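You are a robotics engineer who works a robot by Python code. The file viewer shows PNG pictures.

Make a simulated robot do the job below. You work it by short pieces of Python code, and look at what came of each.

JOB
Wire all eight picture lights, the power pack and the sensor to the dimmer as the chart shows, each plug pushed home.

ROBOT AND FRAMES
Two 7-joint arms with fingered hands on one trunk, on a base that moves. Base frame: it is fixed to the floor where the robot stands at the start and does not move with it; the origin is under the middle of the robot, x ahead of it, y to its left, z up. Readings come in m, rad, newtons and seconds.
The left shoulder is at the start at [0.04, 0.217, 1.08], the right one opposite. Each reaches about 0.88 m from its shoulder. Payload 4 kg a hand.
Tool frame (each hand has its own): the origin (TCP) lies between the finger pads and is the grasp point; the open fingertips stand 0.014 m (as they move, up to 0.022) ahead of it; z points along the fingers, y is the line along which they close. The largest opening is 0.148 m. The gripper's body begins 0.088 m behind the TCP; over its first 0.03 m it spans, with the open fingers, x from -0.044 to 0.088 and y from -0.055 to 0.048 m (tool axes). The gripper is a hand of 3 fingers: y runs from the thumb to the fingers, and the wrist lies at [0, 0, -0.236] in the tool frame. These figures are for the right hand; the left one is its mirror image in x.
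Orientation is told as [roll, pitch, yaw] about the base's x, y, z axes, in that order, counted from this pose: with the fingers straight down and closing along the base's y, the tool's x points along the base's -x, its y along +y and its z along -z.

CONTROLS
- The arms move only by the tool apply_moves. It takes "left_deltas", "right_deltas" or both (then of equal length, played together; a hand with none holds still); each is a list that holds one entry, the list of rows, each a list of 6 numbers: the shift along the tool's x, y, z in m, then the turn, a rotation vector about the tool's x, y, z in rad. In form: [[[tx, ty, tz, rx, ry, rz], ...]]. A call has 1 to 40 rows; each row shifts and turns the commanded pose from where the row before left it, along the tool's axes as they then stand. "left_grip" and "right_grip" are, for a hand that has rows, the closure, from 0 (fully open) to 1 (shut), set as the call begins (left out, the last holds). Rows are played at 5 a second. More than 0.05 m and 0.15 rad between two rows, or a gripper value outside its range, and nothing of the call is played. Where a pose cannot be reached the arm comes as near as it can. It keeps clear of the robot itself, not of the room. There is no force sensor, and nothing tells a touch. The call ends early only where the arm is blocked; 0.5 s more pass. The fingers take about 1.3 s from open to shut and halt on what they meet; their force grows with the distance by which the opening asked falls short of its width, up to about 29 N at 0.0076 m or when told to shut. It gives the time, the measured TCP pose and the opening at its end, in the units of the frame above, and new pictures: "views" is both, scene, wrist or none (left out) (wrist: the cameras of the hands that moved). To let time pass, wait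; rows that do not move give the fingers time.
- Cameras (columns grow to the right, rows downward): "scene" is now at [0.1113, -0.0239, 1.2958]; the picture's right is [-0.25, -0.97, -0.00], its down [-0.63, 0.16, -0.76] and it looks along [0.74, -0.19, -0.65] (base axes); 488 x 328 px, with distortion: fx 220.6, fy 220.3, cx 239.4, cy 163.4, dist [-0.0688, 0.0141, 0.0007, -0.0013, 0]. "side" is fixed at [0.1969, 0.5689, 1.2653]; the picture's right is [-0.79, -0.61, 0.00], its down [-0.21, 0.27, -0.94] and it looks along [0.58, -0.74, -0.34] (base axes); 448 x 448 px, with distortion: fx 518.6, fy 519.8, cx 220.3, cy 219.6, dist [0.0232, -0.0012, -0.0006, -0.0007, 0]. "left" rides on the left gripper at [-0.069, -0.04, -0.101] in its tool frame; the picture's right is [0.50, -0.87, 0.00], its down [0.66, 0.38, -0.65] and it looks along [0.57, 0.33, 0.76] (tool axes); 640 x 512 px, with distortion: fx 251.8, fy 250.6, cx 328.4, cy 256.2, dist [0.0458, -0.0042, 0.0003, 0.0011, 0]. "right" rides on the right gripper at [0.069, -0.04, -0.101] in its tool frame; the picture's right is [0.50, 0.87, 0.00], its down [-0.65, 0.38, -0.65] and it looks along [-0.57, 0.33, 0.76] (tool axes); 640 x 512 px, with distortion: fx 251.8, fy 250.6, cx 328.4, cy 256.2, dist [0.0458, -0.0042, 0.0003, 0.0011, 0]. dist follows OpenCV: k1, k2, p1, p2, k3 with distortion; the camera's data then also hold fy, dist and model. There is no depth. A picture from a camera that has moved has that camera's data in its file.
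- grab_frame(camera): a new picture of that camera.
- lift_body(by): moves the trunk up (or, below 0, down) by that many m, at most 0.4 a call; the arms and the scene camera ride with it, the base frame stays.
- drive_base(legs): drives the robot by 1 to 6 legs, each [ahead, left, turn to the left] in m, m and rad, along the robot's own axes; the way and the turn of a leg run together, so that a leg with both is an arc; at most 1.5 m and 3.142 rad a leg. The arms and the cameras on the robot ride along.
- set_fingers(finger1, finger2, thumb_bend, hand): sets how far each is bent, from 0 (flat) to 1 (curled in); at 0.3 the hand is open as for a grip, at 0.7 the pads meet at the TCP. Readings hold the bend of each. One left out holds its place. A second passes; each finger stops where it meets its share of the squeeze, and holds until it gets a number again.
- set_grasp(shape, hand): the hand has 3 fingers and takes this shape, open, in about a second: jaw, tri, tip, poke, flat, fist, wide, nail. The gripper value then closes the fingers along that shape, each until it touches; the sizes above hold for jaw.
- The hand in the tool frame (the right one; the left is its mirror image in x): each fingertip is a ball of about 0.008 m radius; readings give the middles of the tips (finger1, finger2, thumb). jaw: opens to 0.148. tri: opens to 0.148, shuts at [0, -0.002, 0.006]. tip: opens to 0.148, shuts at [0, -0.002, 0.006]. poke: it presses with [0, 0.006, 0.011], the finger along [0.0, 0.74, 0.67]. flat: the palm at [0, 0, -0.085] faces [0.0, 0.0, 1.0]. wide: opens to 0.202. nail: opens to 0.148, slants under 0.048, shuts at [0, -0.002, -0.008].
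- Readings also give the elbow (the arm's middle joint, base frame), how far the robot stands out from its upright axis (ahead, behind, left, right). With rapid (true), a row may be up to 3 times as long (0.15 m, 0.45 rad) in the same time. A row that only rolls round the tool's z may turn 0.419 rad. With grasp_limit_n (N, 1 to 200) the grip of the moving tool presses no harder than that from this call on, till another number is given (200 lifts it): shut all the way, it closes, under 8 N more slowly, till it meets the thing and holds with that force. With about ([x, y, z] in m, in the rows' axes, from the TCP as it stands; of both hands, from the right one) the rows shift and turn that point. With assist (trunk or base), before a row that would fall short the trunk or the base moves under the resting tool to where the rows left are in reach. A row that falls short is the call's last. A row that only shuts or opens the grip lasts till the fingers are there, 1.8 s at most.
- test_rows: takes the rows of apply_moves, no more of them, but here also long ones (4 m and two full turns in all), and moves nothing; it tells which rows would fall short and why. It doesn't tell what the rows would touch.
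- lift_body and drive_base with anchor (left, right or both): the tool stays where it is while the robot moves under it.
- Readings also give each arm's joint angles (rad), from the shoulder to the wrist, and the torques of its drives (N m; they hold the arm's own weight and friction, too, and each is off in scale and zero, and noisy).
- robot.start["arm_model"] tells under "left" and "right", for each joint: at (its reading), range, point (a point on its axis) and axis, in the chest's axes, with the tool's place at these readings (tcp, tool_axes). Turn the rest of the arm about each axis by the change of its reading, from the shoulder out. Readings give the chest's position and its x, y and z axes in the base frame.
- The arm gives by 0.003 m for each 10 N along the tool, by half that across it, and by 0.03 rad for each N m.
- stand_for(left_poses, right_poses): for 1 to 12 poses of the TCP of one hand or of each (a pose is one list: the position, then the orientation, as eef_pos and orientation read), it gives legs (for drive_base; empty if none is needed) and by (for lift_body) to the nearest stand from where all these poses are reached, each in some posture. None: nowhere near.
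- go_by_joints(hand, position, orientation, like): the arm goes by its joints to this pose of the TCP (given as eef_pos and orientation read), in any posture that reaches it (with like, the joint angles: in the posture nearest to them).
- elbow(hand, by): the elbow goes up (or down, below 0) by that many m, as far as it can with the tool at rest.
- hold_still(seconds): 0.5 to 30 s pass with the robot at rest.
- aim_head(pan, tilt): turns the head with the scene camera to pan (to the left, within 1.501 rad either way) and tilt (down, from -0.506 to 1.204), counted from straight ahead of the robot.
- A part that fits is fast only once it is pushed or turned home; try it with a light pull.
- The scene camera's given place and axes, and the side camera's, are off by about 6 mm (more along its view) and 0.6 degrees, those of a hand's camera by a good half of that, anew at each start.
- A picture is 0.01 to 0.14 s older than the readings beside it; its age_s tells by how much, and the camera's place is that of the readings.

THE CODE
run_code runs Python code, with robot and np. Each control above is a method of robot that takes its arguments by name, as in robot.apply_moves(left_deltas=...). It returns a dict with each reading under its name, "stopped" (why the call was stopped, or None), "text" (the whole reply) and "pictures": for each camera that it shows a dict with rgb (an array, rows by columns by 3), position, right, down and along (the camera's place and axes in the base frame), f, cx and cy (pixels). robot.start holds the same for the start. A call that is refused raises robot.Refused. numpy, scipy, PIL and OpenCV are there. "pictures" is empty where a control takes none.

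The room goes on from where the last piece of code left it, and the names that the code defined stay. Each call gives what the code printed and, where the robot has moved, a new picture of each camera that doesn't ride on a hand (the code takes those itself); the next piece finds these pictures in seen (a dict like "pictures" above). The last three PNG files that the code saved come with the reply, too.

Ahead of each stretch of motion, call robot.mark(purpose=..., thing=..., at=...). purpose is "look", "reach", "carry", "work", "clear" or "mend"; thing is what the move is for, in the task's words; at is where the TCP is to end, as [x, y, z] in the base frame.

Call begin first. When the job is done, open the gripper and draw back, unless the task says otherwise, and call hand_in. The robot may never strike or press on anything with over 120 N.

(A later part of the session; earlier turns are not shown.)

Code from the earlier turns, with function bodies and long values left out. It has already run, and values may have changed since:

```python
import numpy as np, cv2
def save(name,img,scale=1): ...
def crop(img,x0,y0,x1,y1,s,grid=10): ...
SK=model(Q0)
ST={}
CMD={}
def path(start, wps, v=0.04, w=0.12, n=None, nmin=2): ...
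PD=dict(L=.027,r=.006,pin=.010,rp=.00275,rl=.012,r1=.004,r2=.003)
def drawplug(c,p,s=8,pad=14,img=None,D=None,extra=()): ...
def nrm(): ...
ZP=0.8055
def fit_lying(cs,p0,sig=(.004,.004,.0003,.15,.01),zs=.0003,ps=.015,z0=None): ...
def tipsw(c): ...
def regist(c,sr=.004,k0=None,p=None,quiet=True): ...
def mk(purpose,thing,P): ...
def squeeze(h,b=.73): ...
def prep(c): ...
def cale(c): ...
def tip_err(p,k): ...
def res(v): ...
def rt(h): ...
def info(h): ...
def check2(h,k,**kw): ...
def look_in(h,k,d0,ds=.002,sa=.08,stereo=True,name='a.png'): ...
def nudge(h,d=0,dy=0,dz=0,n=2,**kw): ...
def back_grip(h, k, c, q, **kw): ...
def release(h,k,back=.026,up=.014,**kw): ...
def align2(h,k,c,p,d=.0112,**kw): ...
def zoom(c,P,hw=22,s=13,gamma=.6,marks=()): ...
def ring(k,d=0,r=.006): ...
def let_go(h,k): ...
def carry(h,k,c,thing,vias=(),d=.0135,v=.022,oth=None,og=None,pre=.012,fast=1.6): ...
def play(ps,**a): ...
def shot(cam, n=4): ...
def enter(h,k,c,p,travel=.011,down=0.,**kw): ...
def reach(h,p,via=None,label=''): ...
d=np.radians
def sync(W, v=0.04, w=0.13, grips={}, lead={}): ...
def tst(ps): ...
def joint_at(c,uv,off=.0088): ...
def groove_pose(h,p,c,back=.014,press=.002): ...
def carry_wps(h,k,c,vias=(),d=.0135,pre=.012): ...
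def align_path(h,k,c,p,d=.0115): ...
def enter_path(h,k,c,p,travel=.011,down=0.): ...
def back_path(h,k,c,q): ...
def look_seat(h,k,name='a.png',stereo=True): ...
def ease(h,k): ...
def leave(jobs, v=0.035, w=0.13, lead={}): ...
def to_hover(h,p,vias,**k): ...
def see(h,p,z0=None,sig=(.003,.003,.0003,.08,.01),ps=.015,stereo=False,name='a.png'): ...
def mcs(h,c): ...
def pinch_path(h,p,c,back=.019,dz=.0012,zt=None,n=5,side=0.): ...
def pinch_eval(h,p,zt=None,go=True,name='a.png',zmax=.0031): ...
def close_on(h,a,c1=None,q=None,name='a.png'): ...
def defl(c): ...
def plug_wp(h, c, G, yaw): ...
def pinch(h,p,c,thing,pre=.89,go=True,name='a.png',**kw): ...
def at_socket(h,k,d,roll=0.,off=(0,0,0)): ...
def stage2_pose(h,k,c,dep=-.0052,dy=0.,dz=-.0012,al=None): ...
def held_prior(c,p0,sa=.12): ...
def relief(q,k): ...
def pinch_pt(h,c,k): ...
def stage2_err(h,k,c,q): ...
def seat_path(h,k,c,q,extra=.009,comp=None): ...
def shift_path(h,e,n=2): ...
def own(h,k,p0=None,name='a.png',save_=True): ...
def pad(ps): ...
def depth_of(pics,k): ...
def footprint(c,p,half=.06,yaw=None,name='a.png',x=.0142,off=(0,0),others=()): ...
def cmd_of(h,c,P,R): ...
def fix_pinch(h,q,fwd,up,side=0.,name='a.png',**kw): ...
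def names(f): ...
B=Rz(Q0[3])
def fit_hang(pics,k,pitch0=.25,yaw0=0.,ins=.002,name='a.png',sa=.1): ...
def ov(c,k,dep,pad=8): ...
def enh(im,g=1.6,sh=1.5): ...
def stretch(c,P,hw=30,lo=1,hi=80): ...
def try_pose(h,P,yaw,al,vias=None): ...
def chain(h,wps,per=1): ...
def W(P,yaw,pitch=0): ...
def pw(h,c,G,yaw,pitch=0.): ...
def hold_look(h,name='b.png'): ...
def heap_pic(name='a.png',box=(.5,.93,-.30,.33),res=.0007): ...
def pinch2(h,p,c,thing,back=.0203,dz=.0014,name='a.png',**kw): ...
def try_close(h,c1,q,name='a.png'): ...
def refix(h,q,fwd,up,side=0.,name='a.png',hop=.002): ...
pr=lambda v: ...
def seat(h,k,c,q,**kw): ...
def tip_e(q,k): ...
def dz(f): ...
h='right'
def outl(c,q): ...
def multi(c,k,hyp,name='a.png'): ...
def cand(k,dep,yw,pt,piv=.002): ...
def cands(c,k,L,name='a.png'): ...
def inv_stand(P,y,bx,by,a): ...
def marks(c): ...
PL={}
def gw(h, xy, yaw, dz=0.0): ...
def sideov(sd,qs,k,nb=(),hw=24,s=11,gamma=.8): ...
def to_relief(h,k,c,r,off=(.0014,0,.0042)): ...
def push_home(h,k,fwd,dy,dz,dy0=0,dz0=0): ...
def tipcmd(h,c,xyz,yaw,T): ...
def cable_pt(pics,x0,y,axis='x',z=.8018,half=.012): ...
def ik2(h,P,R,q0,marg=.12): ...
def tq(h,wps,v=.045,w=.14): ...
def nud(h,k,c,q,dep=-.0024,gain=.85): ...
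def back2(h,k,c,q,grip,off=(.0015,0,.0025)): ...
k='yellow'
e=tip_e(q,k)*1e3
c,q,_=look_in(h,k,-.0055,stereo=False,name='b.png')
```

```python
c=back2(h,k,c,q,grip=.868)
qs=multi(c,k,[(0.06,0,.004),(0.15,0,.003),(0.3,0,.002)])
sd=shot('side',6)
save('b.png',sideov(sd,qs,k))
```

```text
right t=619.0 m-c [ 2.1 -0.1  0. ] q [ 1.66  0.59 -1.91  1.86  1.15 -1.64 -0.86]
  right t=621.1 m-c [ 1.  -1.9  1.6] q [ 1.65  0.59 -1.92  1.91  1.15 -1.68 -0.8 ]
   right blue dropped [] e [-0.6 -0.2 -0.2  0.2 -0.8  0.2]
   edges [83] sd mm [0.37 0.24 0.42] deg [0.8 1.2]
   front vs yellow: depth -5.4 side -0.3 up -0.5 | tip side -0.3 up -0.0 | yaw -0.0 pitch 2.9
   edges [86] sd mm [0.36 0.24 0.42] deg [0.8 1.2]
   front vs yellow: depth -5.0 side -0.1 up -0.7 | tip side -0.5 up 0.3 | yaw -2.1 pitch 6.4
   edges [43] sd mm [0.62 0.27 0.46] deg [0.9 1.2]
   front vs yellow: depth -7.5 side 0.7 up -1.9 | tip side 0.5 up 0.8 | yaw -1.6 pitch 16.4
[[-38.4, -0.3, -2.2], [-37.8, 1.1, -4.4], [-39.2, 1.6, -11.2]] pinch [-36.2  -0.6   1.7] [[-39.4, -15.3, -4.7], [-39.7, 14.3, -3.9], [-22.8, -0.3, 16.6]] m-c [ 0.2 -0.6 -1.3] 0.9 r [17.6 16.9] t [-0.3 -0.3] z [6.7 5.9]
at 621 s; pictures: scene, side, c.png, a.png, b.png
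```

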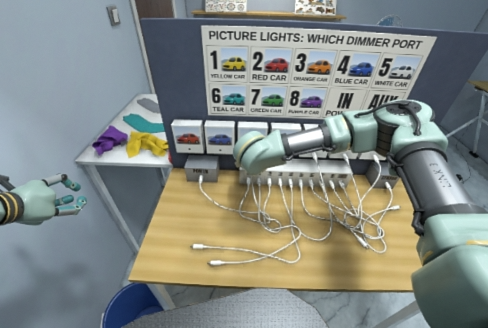

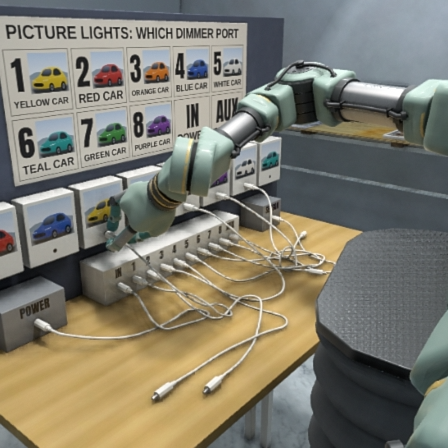

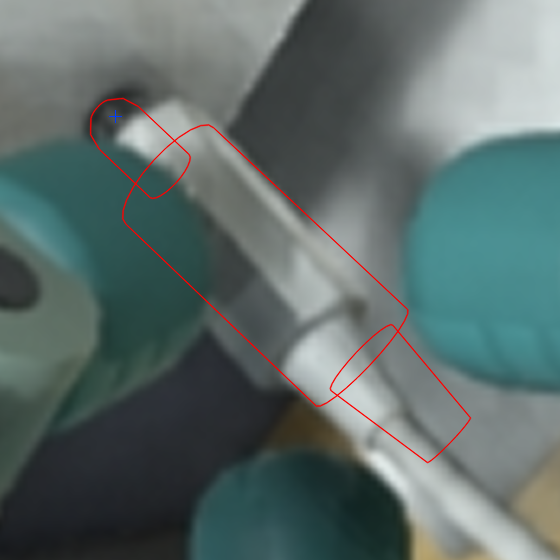

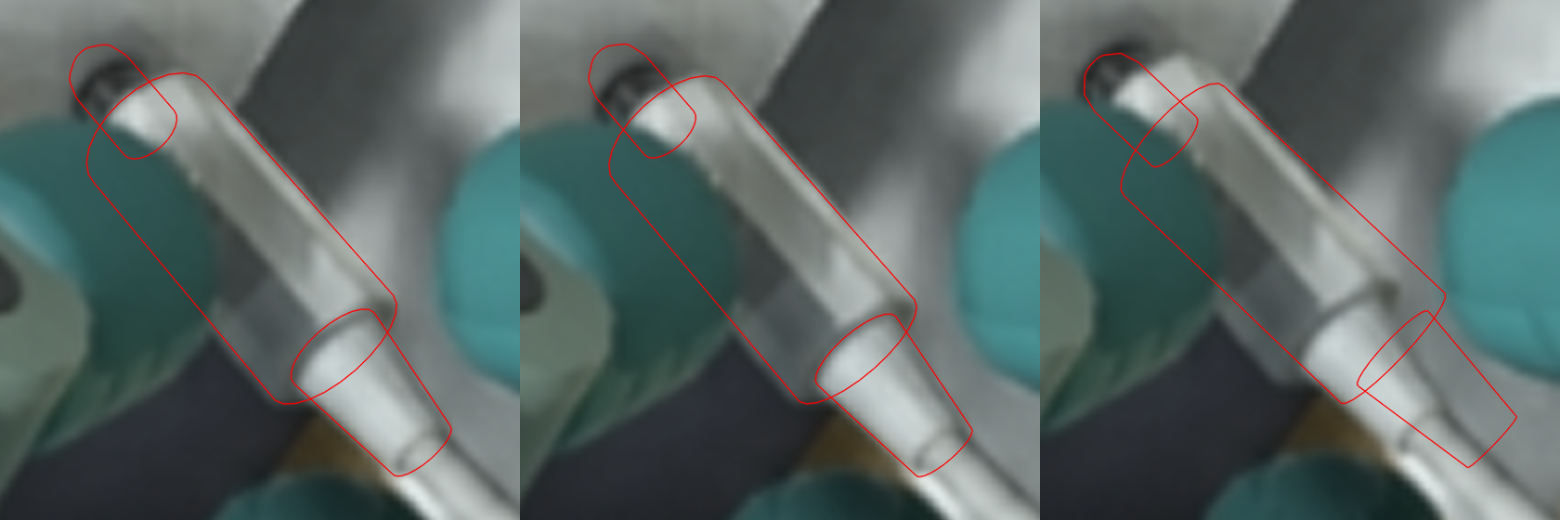

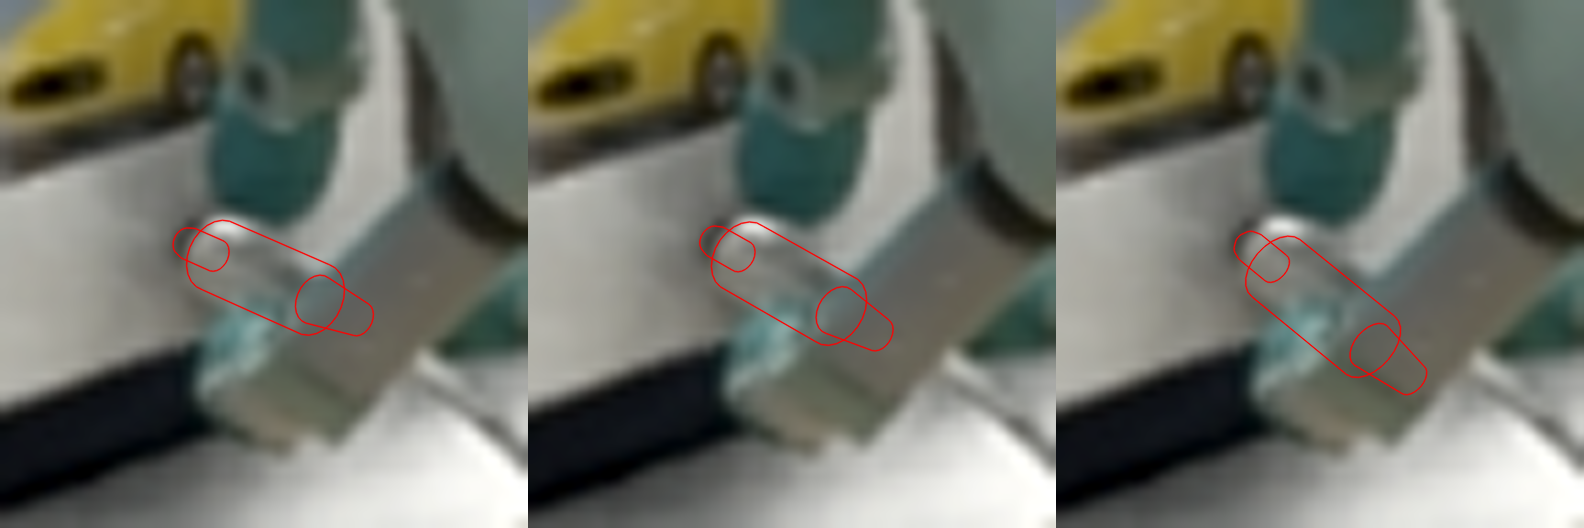

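```python
c,e=to_relief(h,k,c,(-38.3,0.,-2.5),off=(.0016,0,.0025))
if np.abs(e).max()<0.0012:
    squeeze(h)
    c=regist(shot(h,4)); print(np.round((tipsw(c)-SK[k])@B*1e3,1).tolist(), defl(c))
    save('a.png',zoom(c,SK[k]-0.025*nrm(),40,8))
```

```text
right t=621.9 m-c [ 0.4 -0.5 -0.2] q [ 1.65  0.58 -1.92  1.91  1.15 -1.68 -0.8 ]
   right blue dropped [] e [ 0.2  0.7 -0.  -0.9  0.2 -0.3]
  left to go [-0.4 -0.8  1. ]
   tips [[7.7, 2.6, 5.0], [-8.2, 1.7, 5.2], [0.2, -17.9, 5.6]]
   right blue dropped [] e [-0.6 -0.4 -0.1  0.5 -0.7  0.3]
[[-39.1, -5.9, -1.9], [-38.3, 10.0, -1.4], [-25.3, 1.6, 13.3]] 3.5
at 623 s; pictures: scene, side, a.png
```

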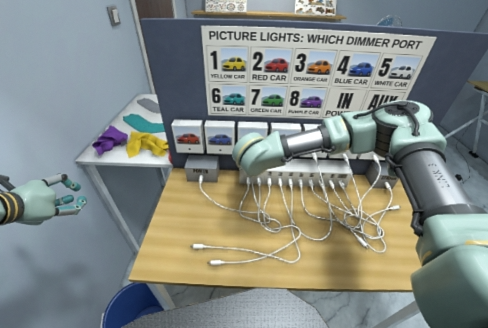

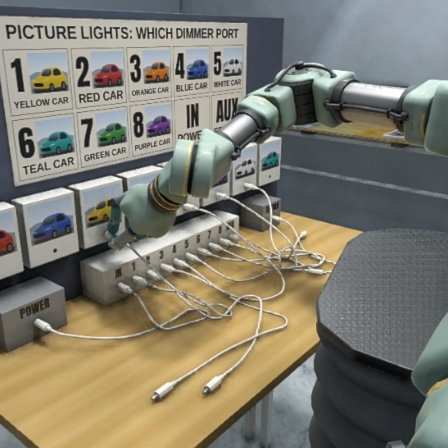

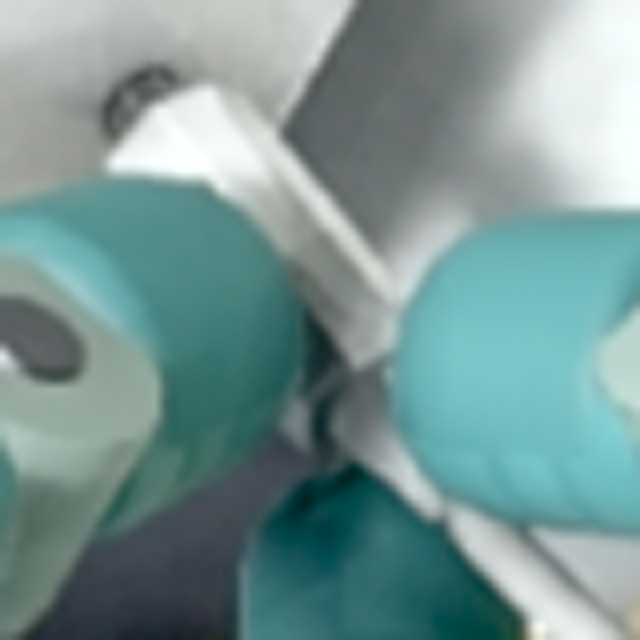

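```python
c=push_home(h,k,13.5,-1,1,dy0=-1.6,dz0=1.4)
print(np.round((tipsw(c)-SK[k])@B*1e3,1).tolist(), defl(c), rt(h))
```

```text
right t=625.0 m-c [-6.3 -0.4 -1.6] q [ 1.64  0.59 -1.91  1.88  1.15 -1.64 -0.85]
   right blue dropped [] e [ 0.4  0.6  0.  -0.7  0.6 -0.3]
F 12.6
[-37.   0.   0.] [-34.5   0.    0. ] [-33.   0.   0.] pinch [-30.7  -0.9  -0.9] [[-30.8, -8.0, 0.5], [-30.6, 9.0, 0.9], [-17.1, -0.5, 13.9]] m-c [-6.   1.1 -2.7] 5.9 r [7.2 8.5] t [2.8 4.1] z [4.  3.9]
[[-30.8, -8.0, 0.5], [-30.6, 9.0, 0.9], [-17.1, -0.5, 13.9]] 5.9 r [7.2 8.5] t [2.8 4.1] z [4.  3.9]
at 625 s; pictures: scene, side, a.png
```

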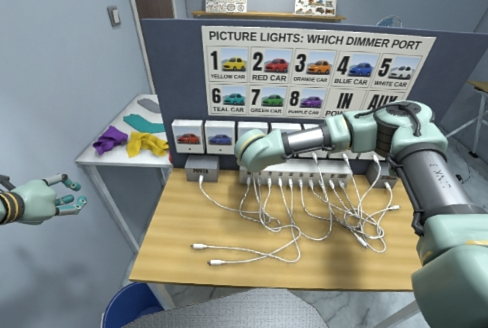

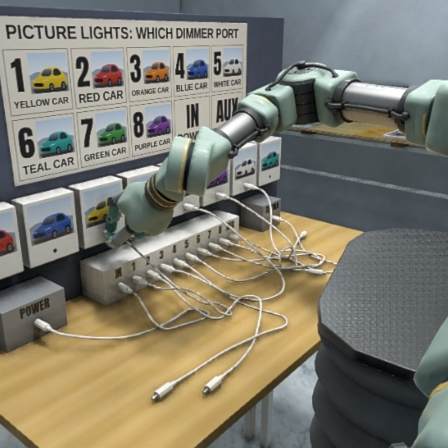

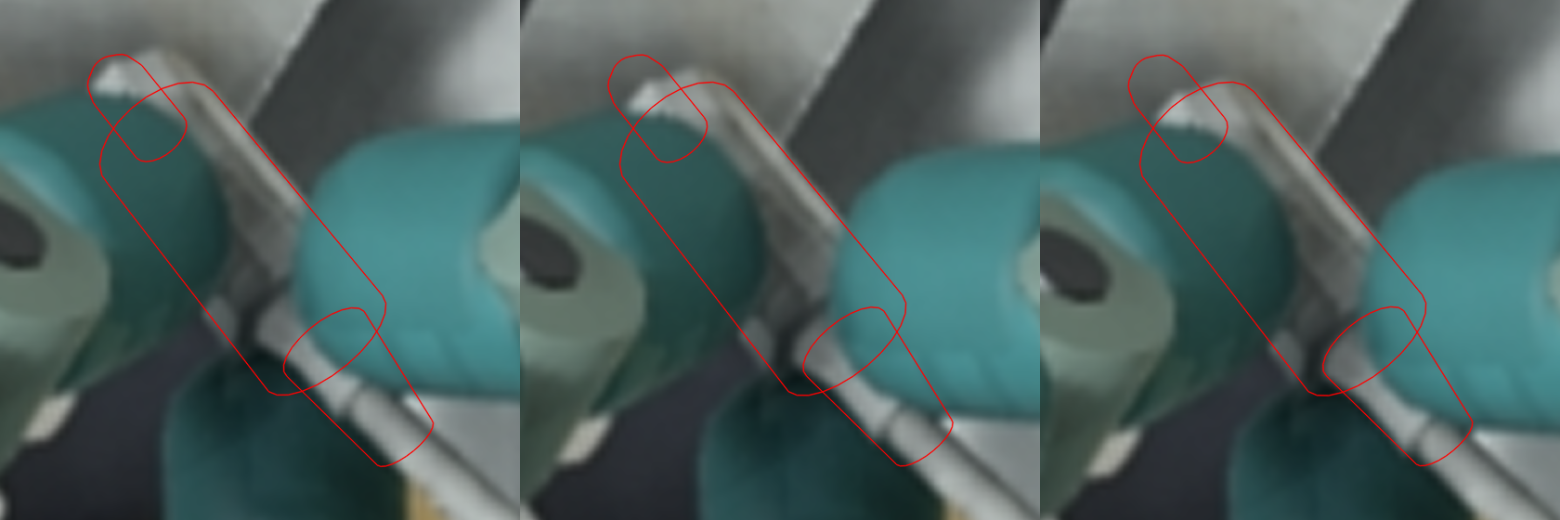

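```python
sc,sd=heap_pic('a.png',box=(0.53,0.90,-0.25,0.25),res=0.00055)
save('b.png',crop(sd['rgb'],100,260,320,420,7))
save('c.png',crop(sc['rgb'],180,170,340,280,9))
```

```text
at 625 s; pictures: a.png, b.png, c.png
```

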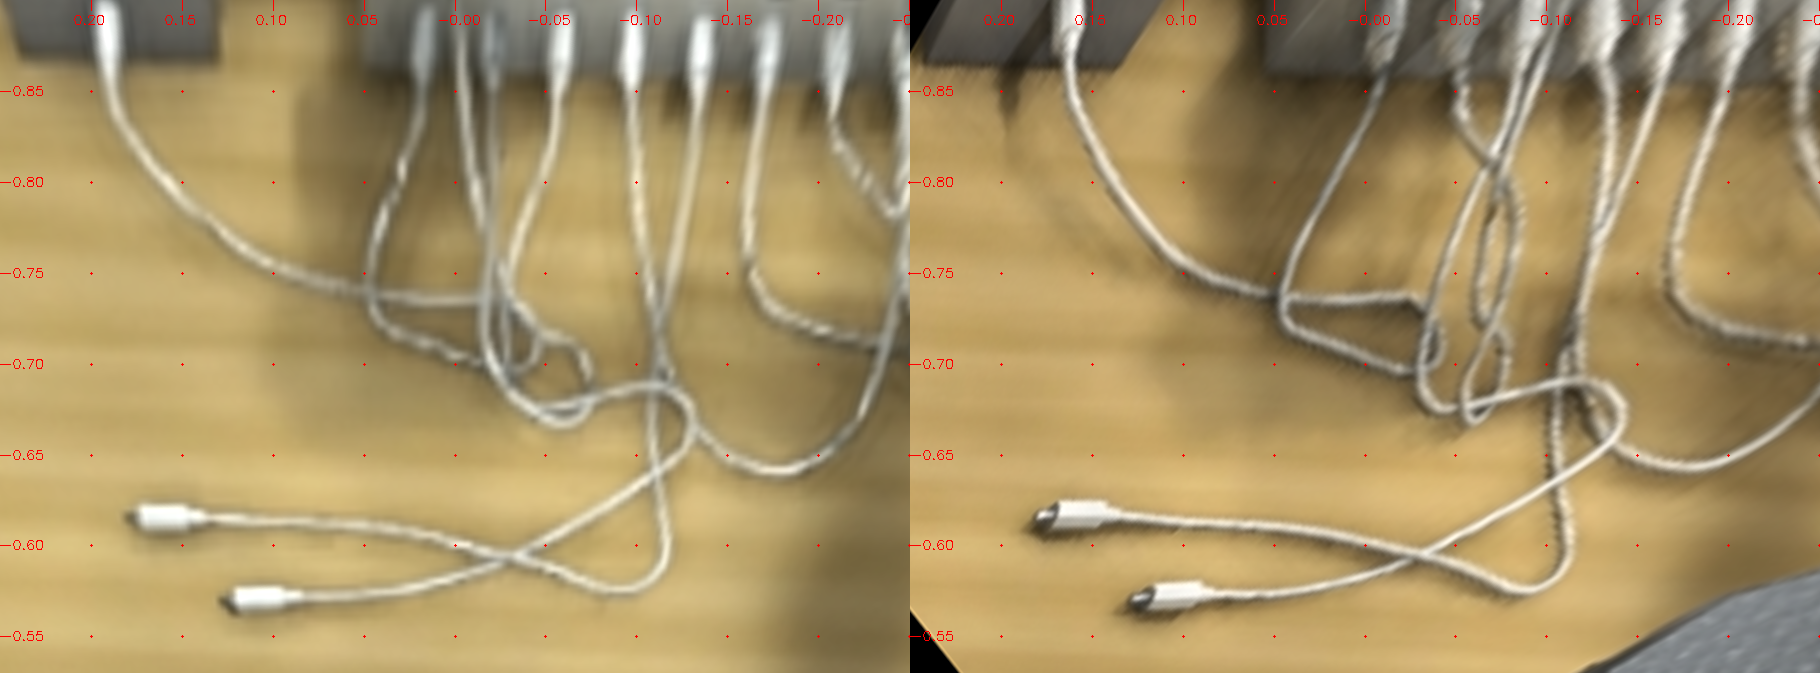

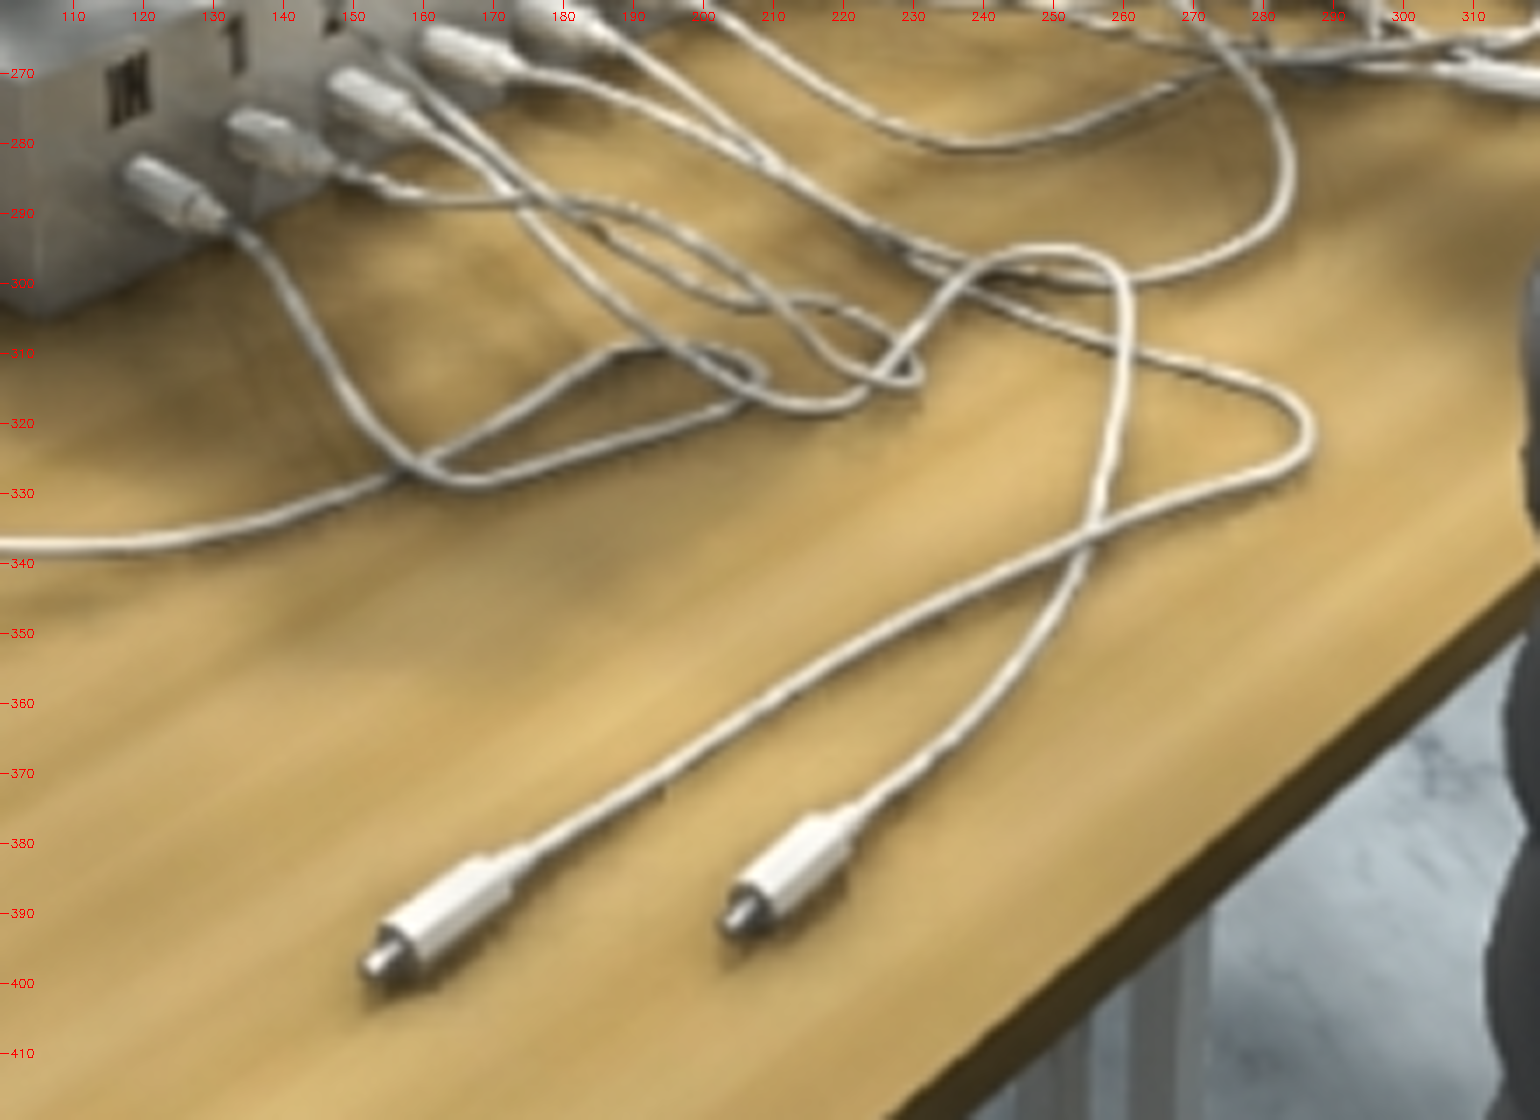

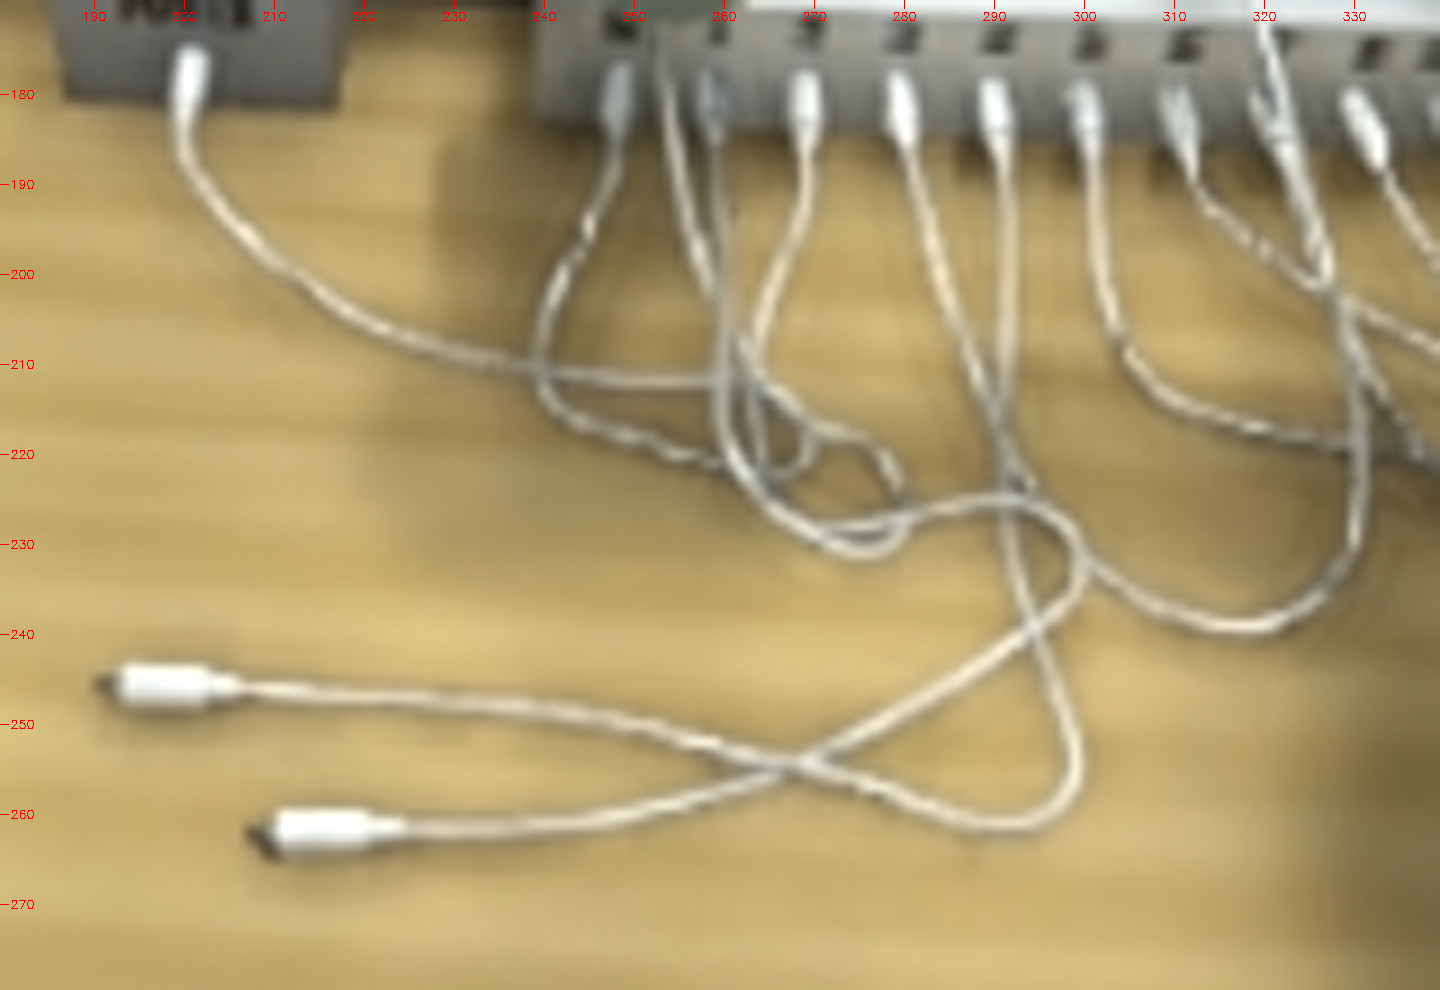

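```python
dz('ease')
p,cs_=fit_lying([cale(sc),cale(sd)],np.array([.615,.172,ZP,d(89),0]))
save('a.png',np.hstack([cv2.resize(drawplug(x,p,14,14),(560,560)) for x in cs_]))
PL['C2b']=p
print(CMD[h][0])
wps=to_hover(h,p,[((.79,.05,.95),0.25),((.66,.12,.89),0.8)])
ps=leave({h:('yellow',wps)})
print(len(ps[h]),tst(ps))
for P,R in ps[h]: print(np.round(P,3))
```

```text
ease (h, k) CMD h BINARY_SUBSCR UNPACK_SEQUENCE =>Pc, Rc; meas h CALL 0 BINARY_SUBSCR Pc - nrm CALL @ =>mc, Pc; mc 0.003 - nrm CALL * + =>A; Pc, A 2 * + 3 / Rc BUILD_TUPLE A, Rc BUILD_TUPLE BUILD_LIST A 0.017 nrm CALL * - BUILD_LIST (0, 0, 0.015) LIST_EXTEND + Rc BUILD_TUPLE BUILD_TUPLE RETURN_VALUE
   edges [16, 64] sd mm [0.49 0.61 0.35] deg [1.3 0.8]
front [0.6103 0.1804 0.8056] yaw 93.4 pitch 0.2
[0.8748 0.0109 0.9283]
17 rows: every row is in reach
right fingertips at the last pose, as now bent (base frame): [[0.621, 0.144, 0.831], [0.605, 0.143, 0.831], [0.613, 0.158, 0.845]]
17 True
[0.869 0.011 0.928]
[0.866 0.011 0.928]
[0.851 0.011 0.942]
[0.831 0.016 0.947]
[0.814 0.029 0.949]
[0.798 0.044 0.95 ]
[0.781 0.056 0.95 ]
[0.763 0.066 0.946]
[0.745 0.076 0.941]
[0.727 0.085 0.932]
[0.709 0.095 0.923]
[0.691 0.104 0.911]
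[0.673 0.113 0.899]
[0.655 0.122 0.886]
[0.637 0.131 0.867]
[0.621 0.139 0.846]
[0.613 0.143 0.835]
at 625 s; pictures: scene, side, a.png
```

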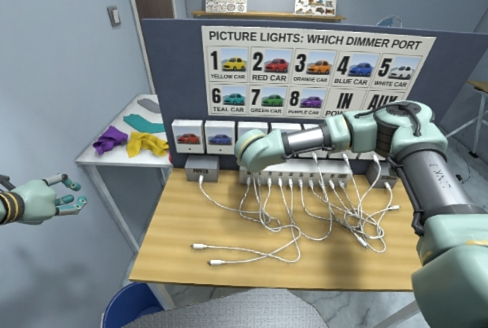

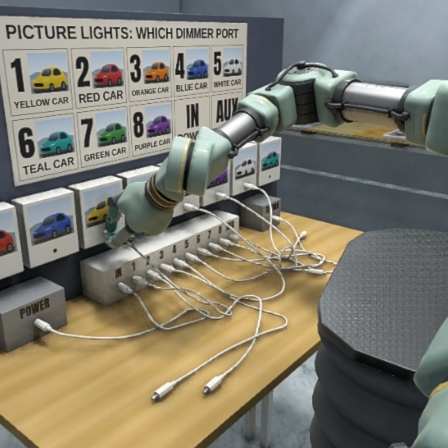

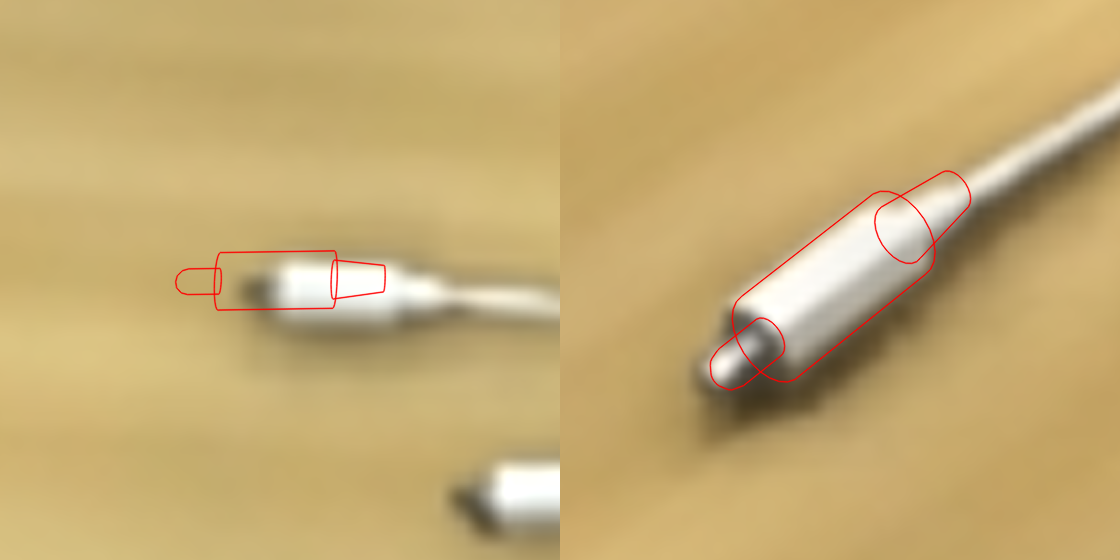

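```python
dz('cale'); dz('fit_lying')
p,cs_=fit_lying([sc,sd],np.array([.615,.172,ZP,d(89),0]))
save('a.png',np.hstack([cv2.resize(drawplug(x,p,14,14),(560,560)) for x in cs_]))
```

```text
cale (c) adjc c CAL c 'cam' BINARY_SUBSCR BINARY_SUBSCR c get|self 'e' 0 CALL + CALL =>cc; 'tips' c CONTAINS_OP to L1 toolof c CALL cc 'tool' =>; bool np abs|self c 'tips' BINARY_SUBSCR None 2 BUILD_SLICE 0 BUILD_TUPLE BINARY_SUBSCR CALL mean|self CALL 0.016 < CALL cc 'own' =>; cc RETURN_VALUE
fit_lying (cs, p0, sig=(0.004, 0.004, 0.0003, 0.15, 0.01), zs=0.0003, ps=0.015, z0=None) zs ps z0 cs GET_ITER c SWAP BUILD_LIST SWAP GET_ITER to L2 =>c; cale c CALL LIST_APPEND to L1 END_FOR POP_TOP =>cs; =>c; np array|self p0 float CALL =>p0; z0 to L3 ZP to L4 z0 =>z0; ps z0 zs BUILD_TUPLE <code object <lambda> at 0x7f0a29b064f0, file "<string>", line 5> MAKE_FUNCTION closure =>pr; search cs, p0 sig, pr 800 ('n',) CALL_KW =>q; fit_edge cs, q pr (1.5, 1.2, 1.2) ('rngs',) CALL_KW =>q; print pp q CALL CALL POP_TOP q, cs BUILD_TUPLE RETURN_VALUE SWAP POP_TOP SWAP =>c; RERAISE
   edges [51, 63] sd mm [0.4  0.52 0.33] deg [1.1 0.8]
front [0.6158 0.171  0.8057] yaw 93.6 pitch 0.5
at 625 s; pictures: a.png
```

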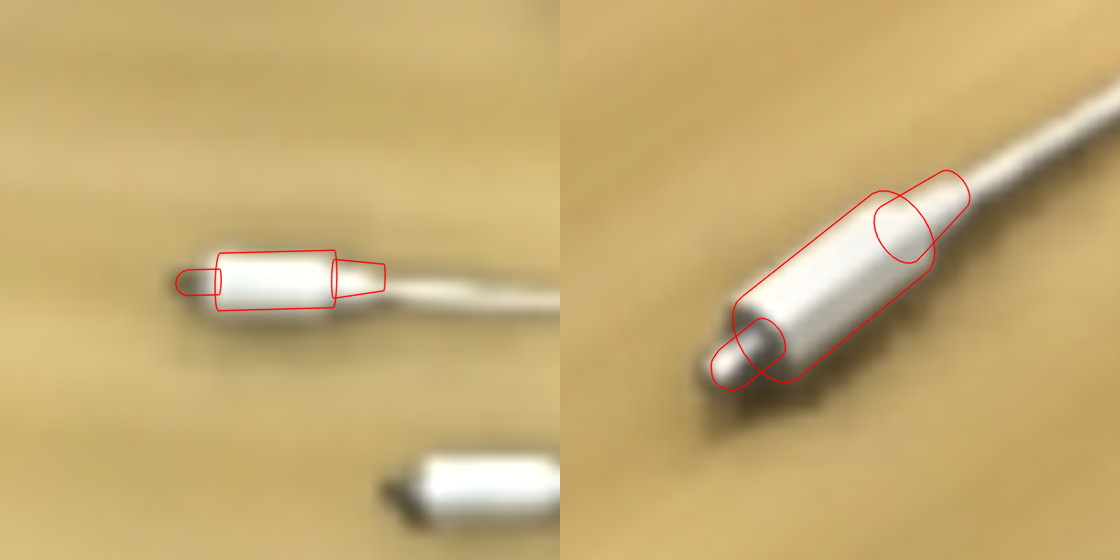

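```python
PL['C2b']=p
wps=to_hover(h,p,[((.79,.05,.95),0.25),((.66,.115,.89),0.8)])
ps=leave({h:('yellow',wps)})
mk('clear','yellow light plug',ps[h][2][0])
play({h:ps[h][:2]})
mk('reach','blue light plug',ps[h][-1][0])
play({h:ps[h][2:]},right_grip=.878)
c,q=see(h,p)
sd=shot('side',6)
print(depth_of([sd],'yellow'))
```

```text
right t=625.8 m-c [ 1.7 -0.6 -0.6] q [ 1.65  0.59 -1.92  1.9   1.15 -1.67 -0.82]
  right t=629.8 m-c [ 1.4 -1.3 -0.3] q [ 1.61  0.66 -2.24  2.08  0.61 -0.19 -2.34]
   right  dropped [] e [0. 0. 0. 0. 0. 0.]
   edges [108] sd mm [0.2  0.28 0.32] deg [0.4 0.7]
front [0.616  0.171  0.8054] yaw 90.3 pitch 0.2
   front vs yellow: depth 0.2 side -0.1 up 0.1 | tip side -0.0 up 0.0 | yaw 0.2 pitch -0.4
[[[ 54  44   8]
  [ 54  43   8]
  [ 53  43   8]
  ...
  [ 56  55  52]
  [ 56  55  52]
  [ 56  55  52]]

 [[ 52  42   8]
  [ 52  41   8]
  [ 51  41   8]
  ...
  [ 56  55  52]
  [ 56  55  52]
  [ 56  55  52]]

 [[ 50  40   7]
  [ 50  40   7]
  [ 49  40   7]
  ...
  [ 56  55  52]
  [ 56  55  52]
  [ 56  55  52]]

 ...

 [[ 23  25  28]
  [ 23  25  28]
  [ 23  25  27]
  ...
  [221 221 217]
  [222 222 218]
  [222 222 218]]

 [[ 23  25  28]
  [ 23  25  28]
  [ 23  24  27]
  ...
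  [222 222 218]
  [222 222 218]
  [223 223 219]]

 [[ 23  25  28]
  [ 23  25  28]
  [ 23  24  27]
  ...
  [222 222 218]
  [223 223 219]
  [223 223 219]]]
at 630 s; pictures: scene, side, a.png
```

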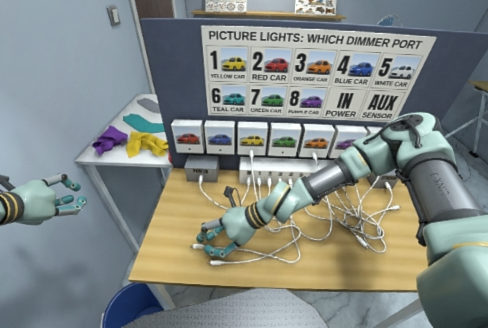

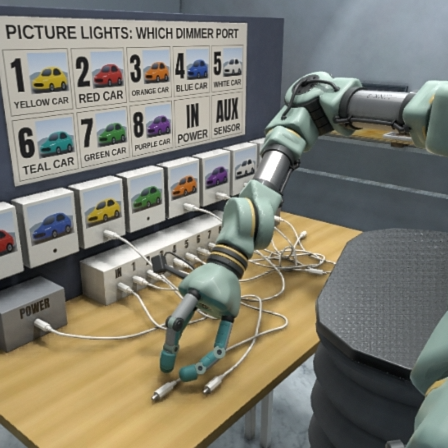

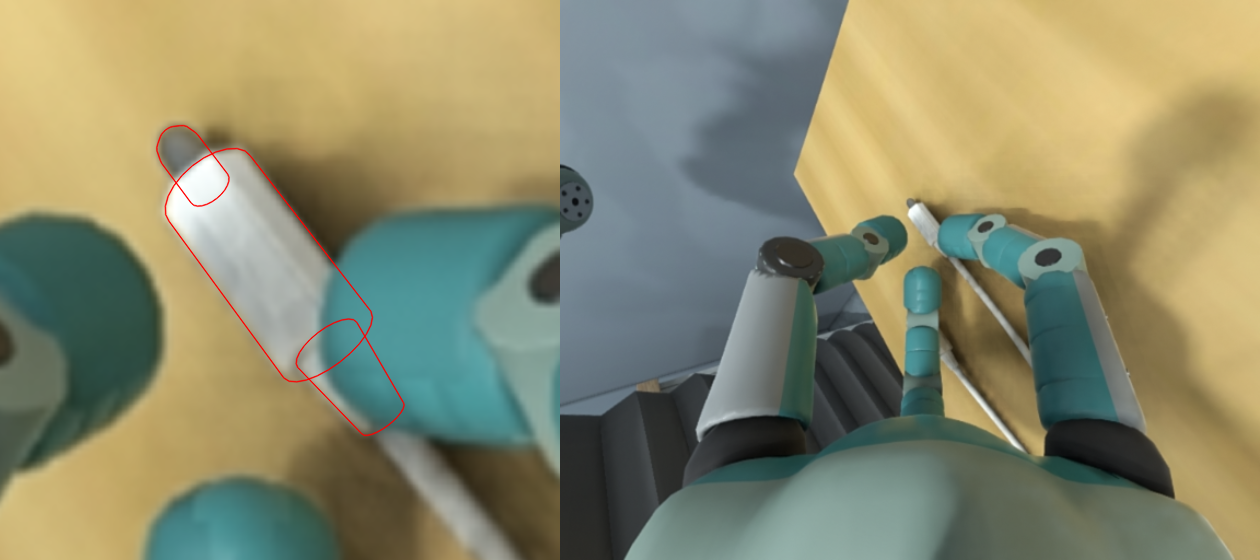

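```python
c,q,ok=pinch2(h,q,c,'blue light plug',back=.0198,dz=.0009)
print(ok)
if ok:
    k='blue'
    vias=[pw(h,c,(.665,.195,.822),75,0),pw(h,c,(.76,.225,.855),48,6),pw(h,c,(.83,.195,.925),25,5),pw(h,c,(.852,.145,.945),8,0)]
    wps=carry_wps(h,k,c,vias)
    print(tq(h,wps))
```

```text
settled m-c [-0.4 -2.5 -1.5]
  right t=631.4 m-c [ 0.  -1.9  1.7] q [ 1.49  0.64 -2.14  2.06  0.59 -0.31 -2.26]
   right  dropped [] e [0. 0. 0. 0. 0. 0.]
   edges [102] sd mm [0.21 0.26 0.3 ] deg [0.5 0.7]
front [0.6172 0.1732 0.8057] yaw 89.8 pitch 0.6
  settled m-c [ 0.5 -1.6  1. ]
  right before squeeze: behind 21.6 side 0.2 tips above axis 1.4 defl 2.0 yaw err 0.8
  NOT squeezed
   tips [[10.5, 2.6, 5.9], [-11.8, 2.8, 5.5], [0.4, -16.7, 6.0]]
   right  dropped [] e [0. 0. 0. 0. 0. 0.]
   edges [84] sd mm [0.29 0.34 0.46] deg [0.6 0.9]
front [0.617  0.1763 0.8058] yaw 90.2 pitch 0.4 | ahead 21.2 side 0.6 up -3.6 | alpha 49.5 yaw-in-hand 0.4
  after squeeze: defl 4.4
   r [10.4 11.6] t [3.  3.5] z [5.9 5.5]
True
(14, 'every row is in reach')
at 632 s; pictures: scene, side, a.png
```

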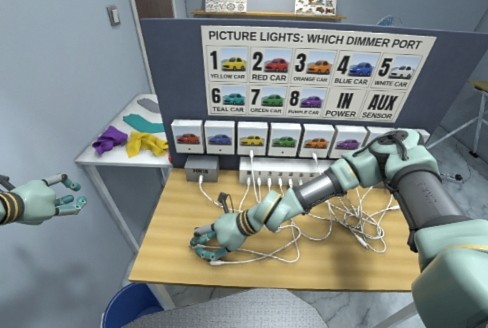

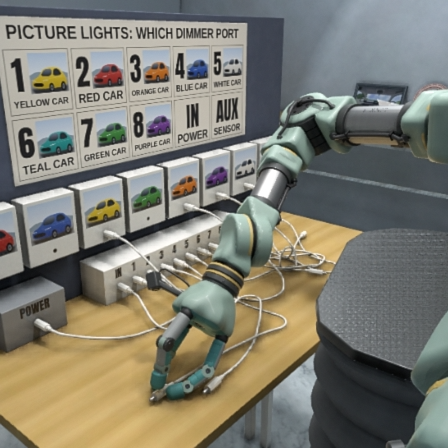

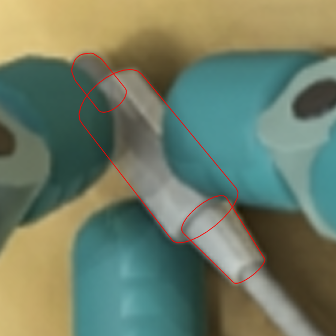

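```python
mk('carry','blue light plug',wps[-1][0])
play({h:path(CMD[h],wps,.045,.14)})
c,q=own(h,k)
print('tip',np.round(tip_e(q,k)*1e3,1),rt(h))
```

```text
right t=635.8 m-c [ 0.8 -1.7 -0.5] q [ 1.42  0.34 -1.57  1.66  1.17 -1.92 -0.9 ]
   right red,blue dropped [] e [-1.   0.1  0.5  0.3 -0.6  0.1]
   edges [70] sd mm [0.38 0.3  0.49] deg [0.6 1. ]
   ahead 21.3 side 0.2 up -3.7 | alpha 49.0 yaw-in-hand -0.2 defl 2.5
   front vs blue: depth -13.5 side 1.2 up -3.8 | tip side 1.2 up -3.7 | yaw 0.3 pitch 0.5
tip [-4.   1.2 -3.7] r [11.6 11.9] t [1.9 1.3] z [6.1 7.1]
at 636 s; pictures: scene, side, a.png
```

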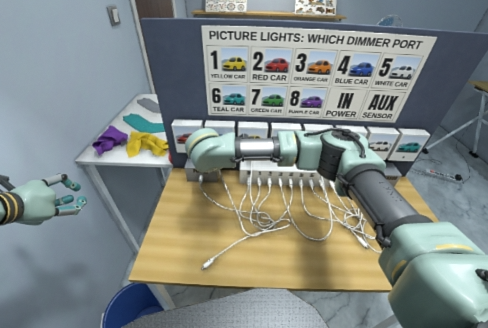

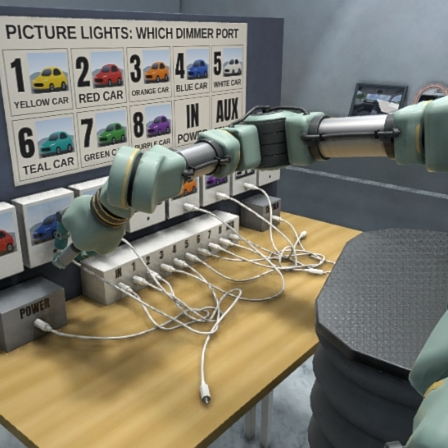

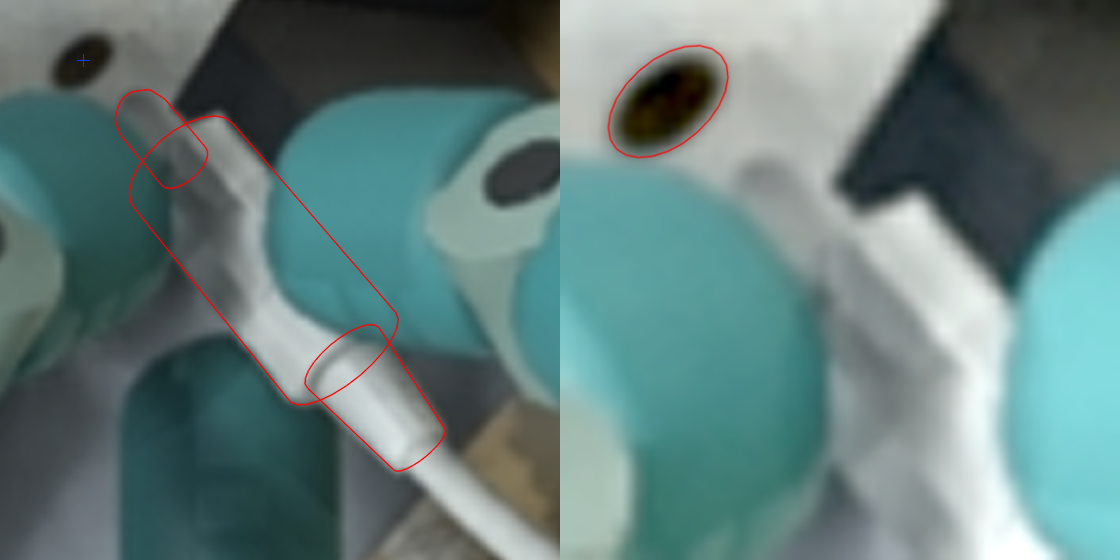

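```python
mk('work','blue light plug',SK[k]-0.03*nrm())
q_=q.copy(); q_[2]-=0.0007
c,q=nud(h,k,c,q_,dep=-.0022,gain=1.)
e=tip_e(q,k)*1e3
if abs(e[1])<1.2 and abs(e[2])<1.2:
    play({h:enter_path(h,k,c,q,travel=.0098)})
    c,q,_=look_in(h,k,-.005,stereo=False,name='b.png')
    print(rt(h))
```

```text
right t=636.5 m-c [ 0.8 -2.3 -1.3] q [ 1.42  0.35 -1.56  1.67  1.18 -1.92 -0.9 ]
   right red,blue dropped [] e [ 0.5 -0.5 -0.5  0.1  0.5 -0.5]
   edges [62] sd mm [0.39 0.38 0.73] deg [0.9 1.7]
   ahead 21.5 side 0.2 up -3.6 | alpha 49.5 yaw-in-hand -1.2 defl 1.6
   front vs blue: depth -12.5 side -1.0 up -0.1 | tip side -0.8 up -0.1 | yaw 1.3 pitch 0.0
  tip [-3.  -0.8 -0.1] m-c [-0.4 -0.  -1.4]
  right t=638.4 m-c [-2.  -1.1 -0.2] q [ 1.43  0.33 -1.56  1.6   1.18 -1.9  -0.93]
   right red dropped [] e [-0.4  0.7 -0.2 -0.9 -0.6 -0.1]
   edges [48] sd mm [0.47 0.31 0.46] deg [1.7 3. ]
   front vs blue: depth -7.2 side 0.3 up -1.0 | tip side 0.1 up 0.0 | yaw -1.2 pitch 6.6
  defl 0.2 ahead 16.2 side 2.0 up -5.3 | alpha 42.7 yaw-in-hand 0.4 F 4.0 thumb gap 1.5
r [11.7 11.6] t [-1.   0.8] z [5.3 7.8]
at 638 s; pictures: scene, side, a.png, b.png
```

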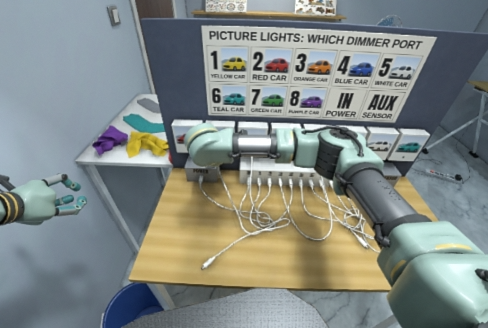

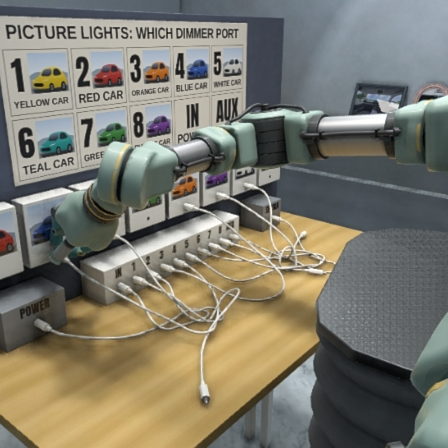

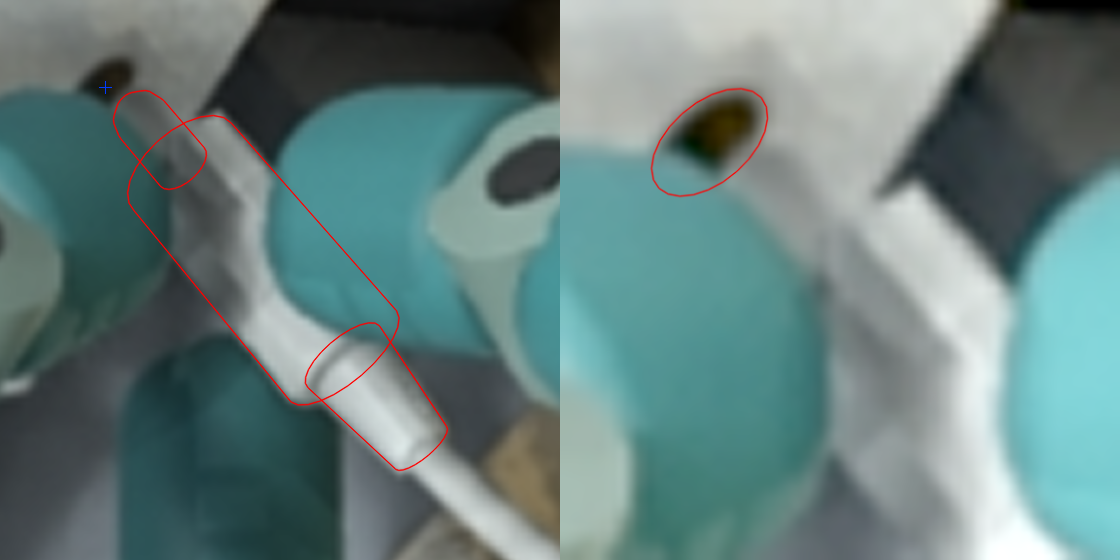

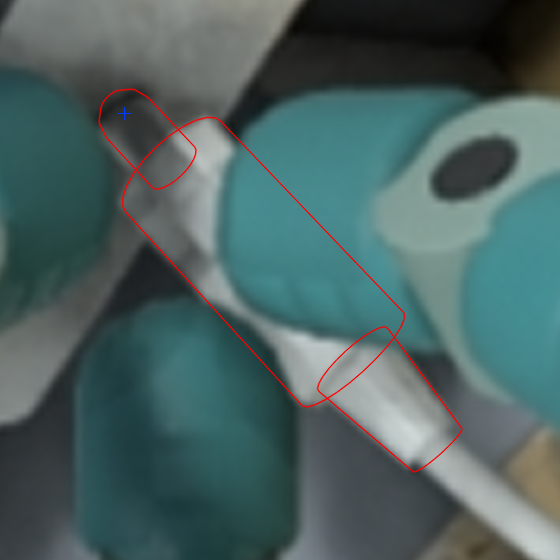

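```python
sd=shot('side',6); c2=regist(shot(h,5))
L=[cand(k,-.0072,-0.02,0.115),cand(k,-.0058,-0.02,0.06),cand(k,-.0058,0.0,0.12)]
print(L)
save('a.png',sideov(sd,L,k))
save('b.png',np.hstack([cv2.resize(drawplug(cale(c2),x,12,8),(600,600)) for x in L]))
save('c.png',zoom(c2,SK[k]-0.012*nrm(),40,12))
print(np.round((tipsw(c2)-SK[k])@B*1e3,1).tolist(), defl(c2), rt(h), np.round(mcs(h,c2)@B*1e3,1)); print(PD); print(ST[h+'_fingertips'], [ (kk,ST[kk]) for kk in ST if 'bend' in kk])
```

```text
right red dropped [] e [-0.4  0.7 -0.2 -0.9 -0.6 -0.1]
[array([ 0.8967,  0.1173,  0.9202, -0.0454,  0.115 ]), array([ 0.898 ,  0.1172,  0.9208, -0.0454,  0.06  ]), array([ 0.8981,  0.1171,  0.9204, -0.0254,  0.12  ])]
[[-25.5, -7.2, 2.6], [-22.2, 12.7, 2.1], [-9.6, 1.8, 19.8]] 0.2 r [11.7 11.6] t [-1.   0.8] z [5.3 7.8] [-1.8  0.6 -2.4]
{'L': 0.0251, 'r': 0.00605, 'pin': 0.0095, 'rp': 0.0027, 'rl': 0.011, 'r1': 0.0041, 'r2': 0.0028}
[[0.0096, 0.0067, 0.0053], [-0.0104, 0.0051, 0.0078], [0.0004, -0.0167, 0.006]] [('left_bend', [0.65, 0.65, 0.65]), ('right_bend', [0.68, 0.68, 0.66])]
at 638 s; pictures: a.png, b.png, c.png
```

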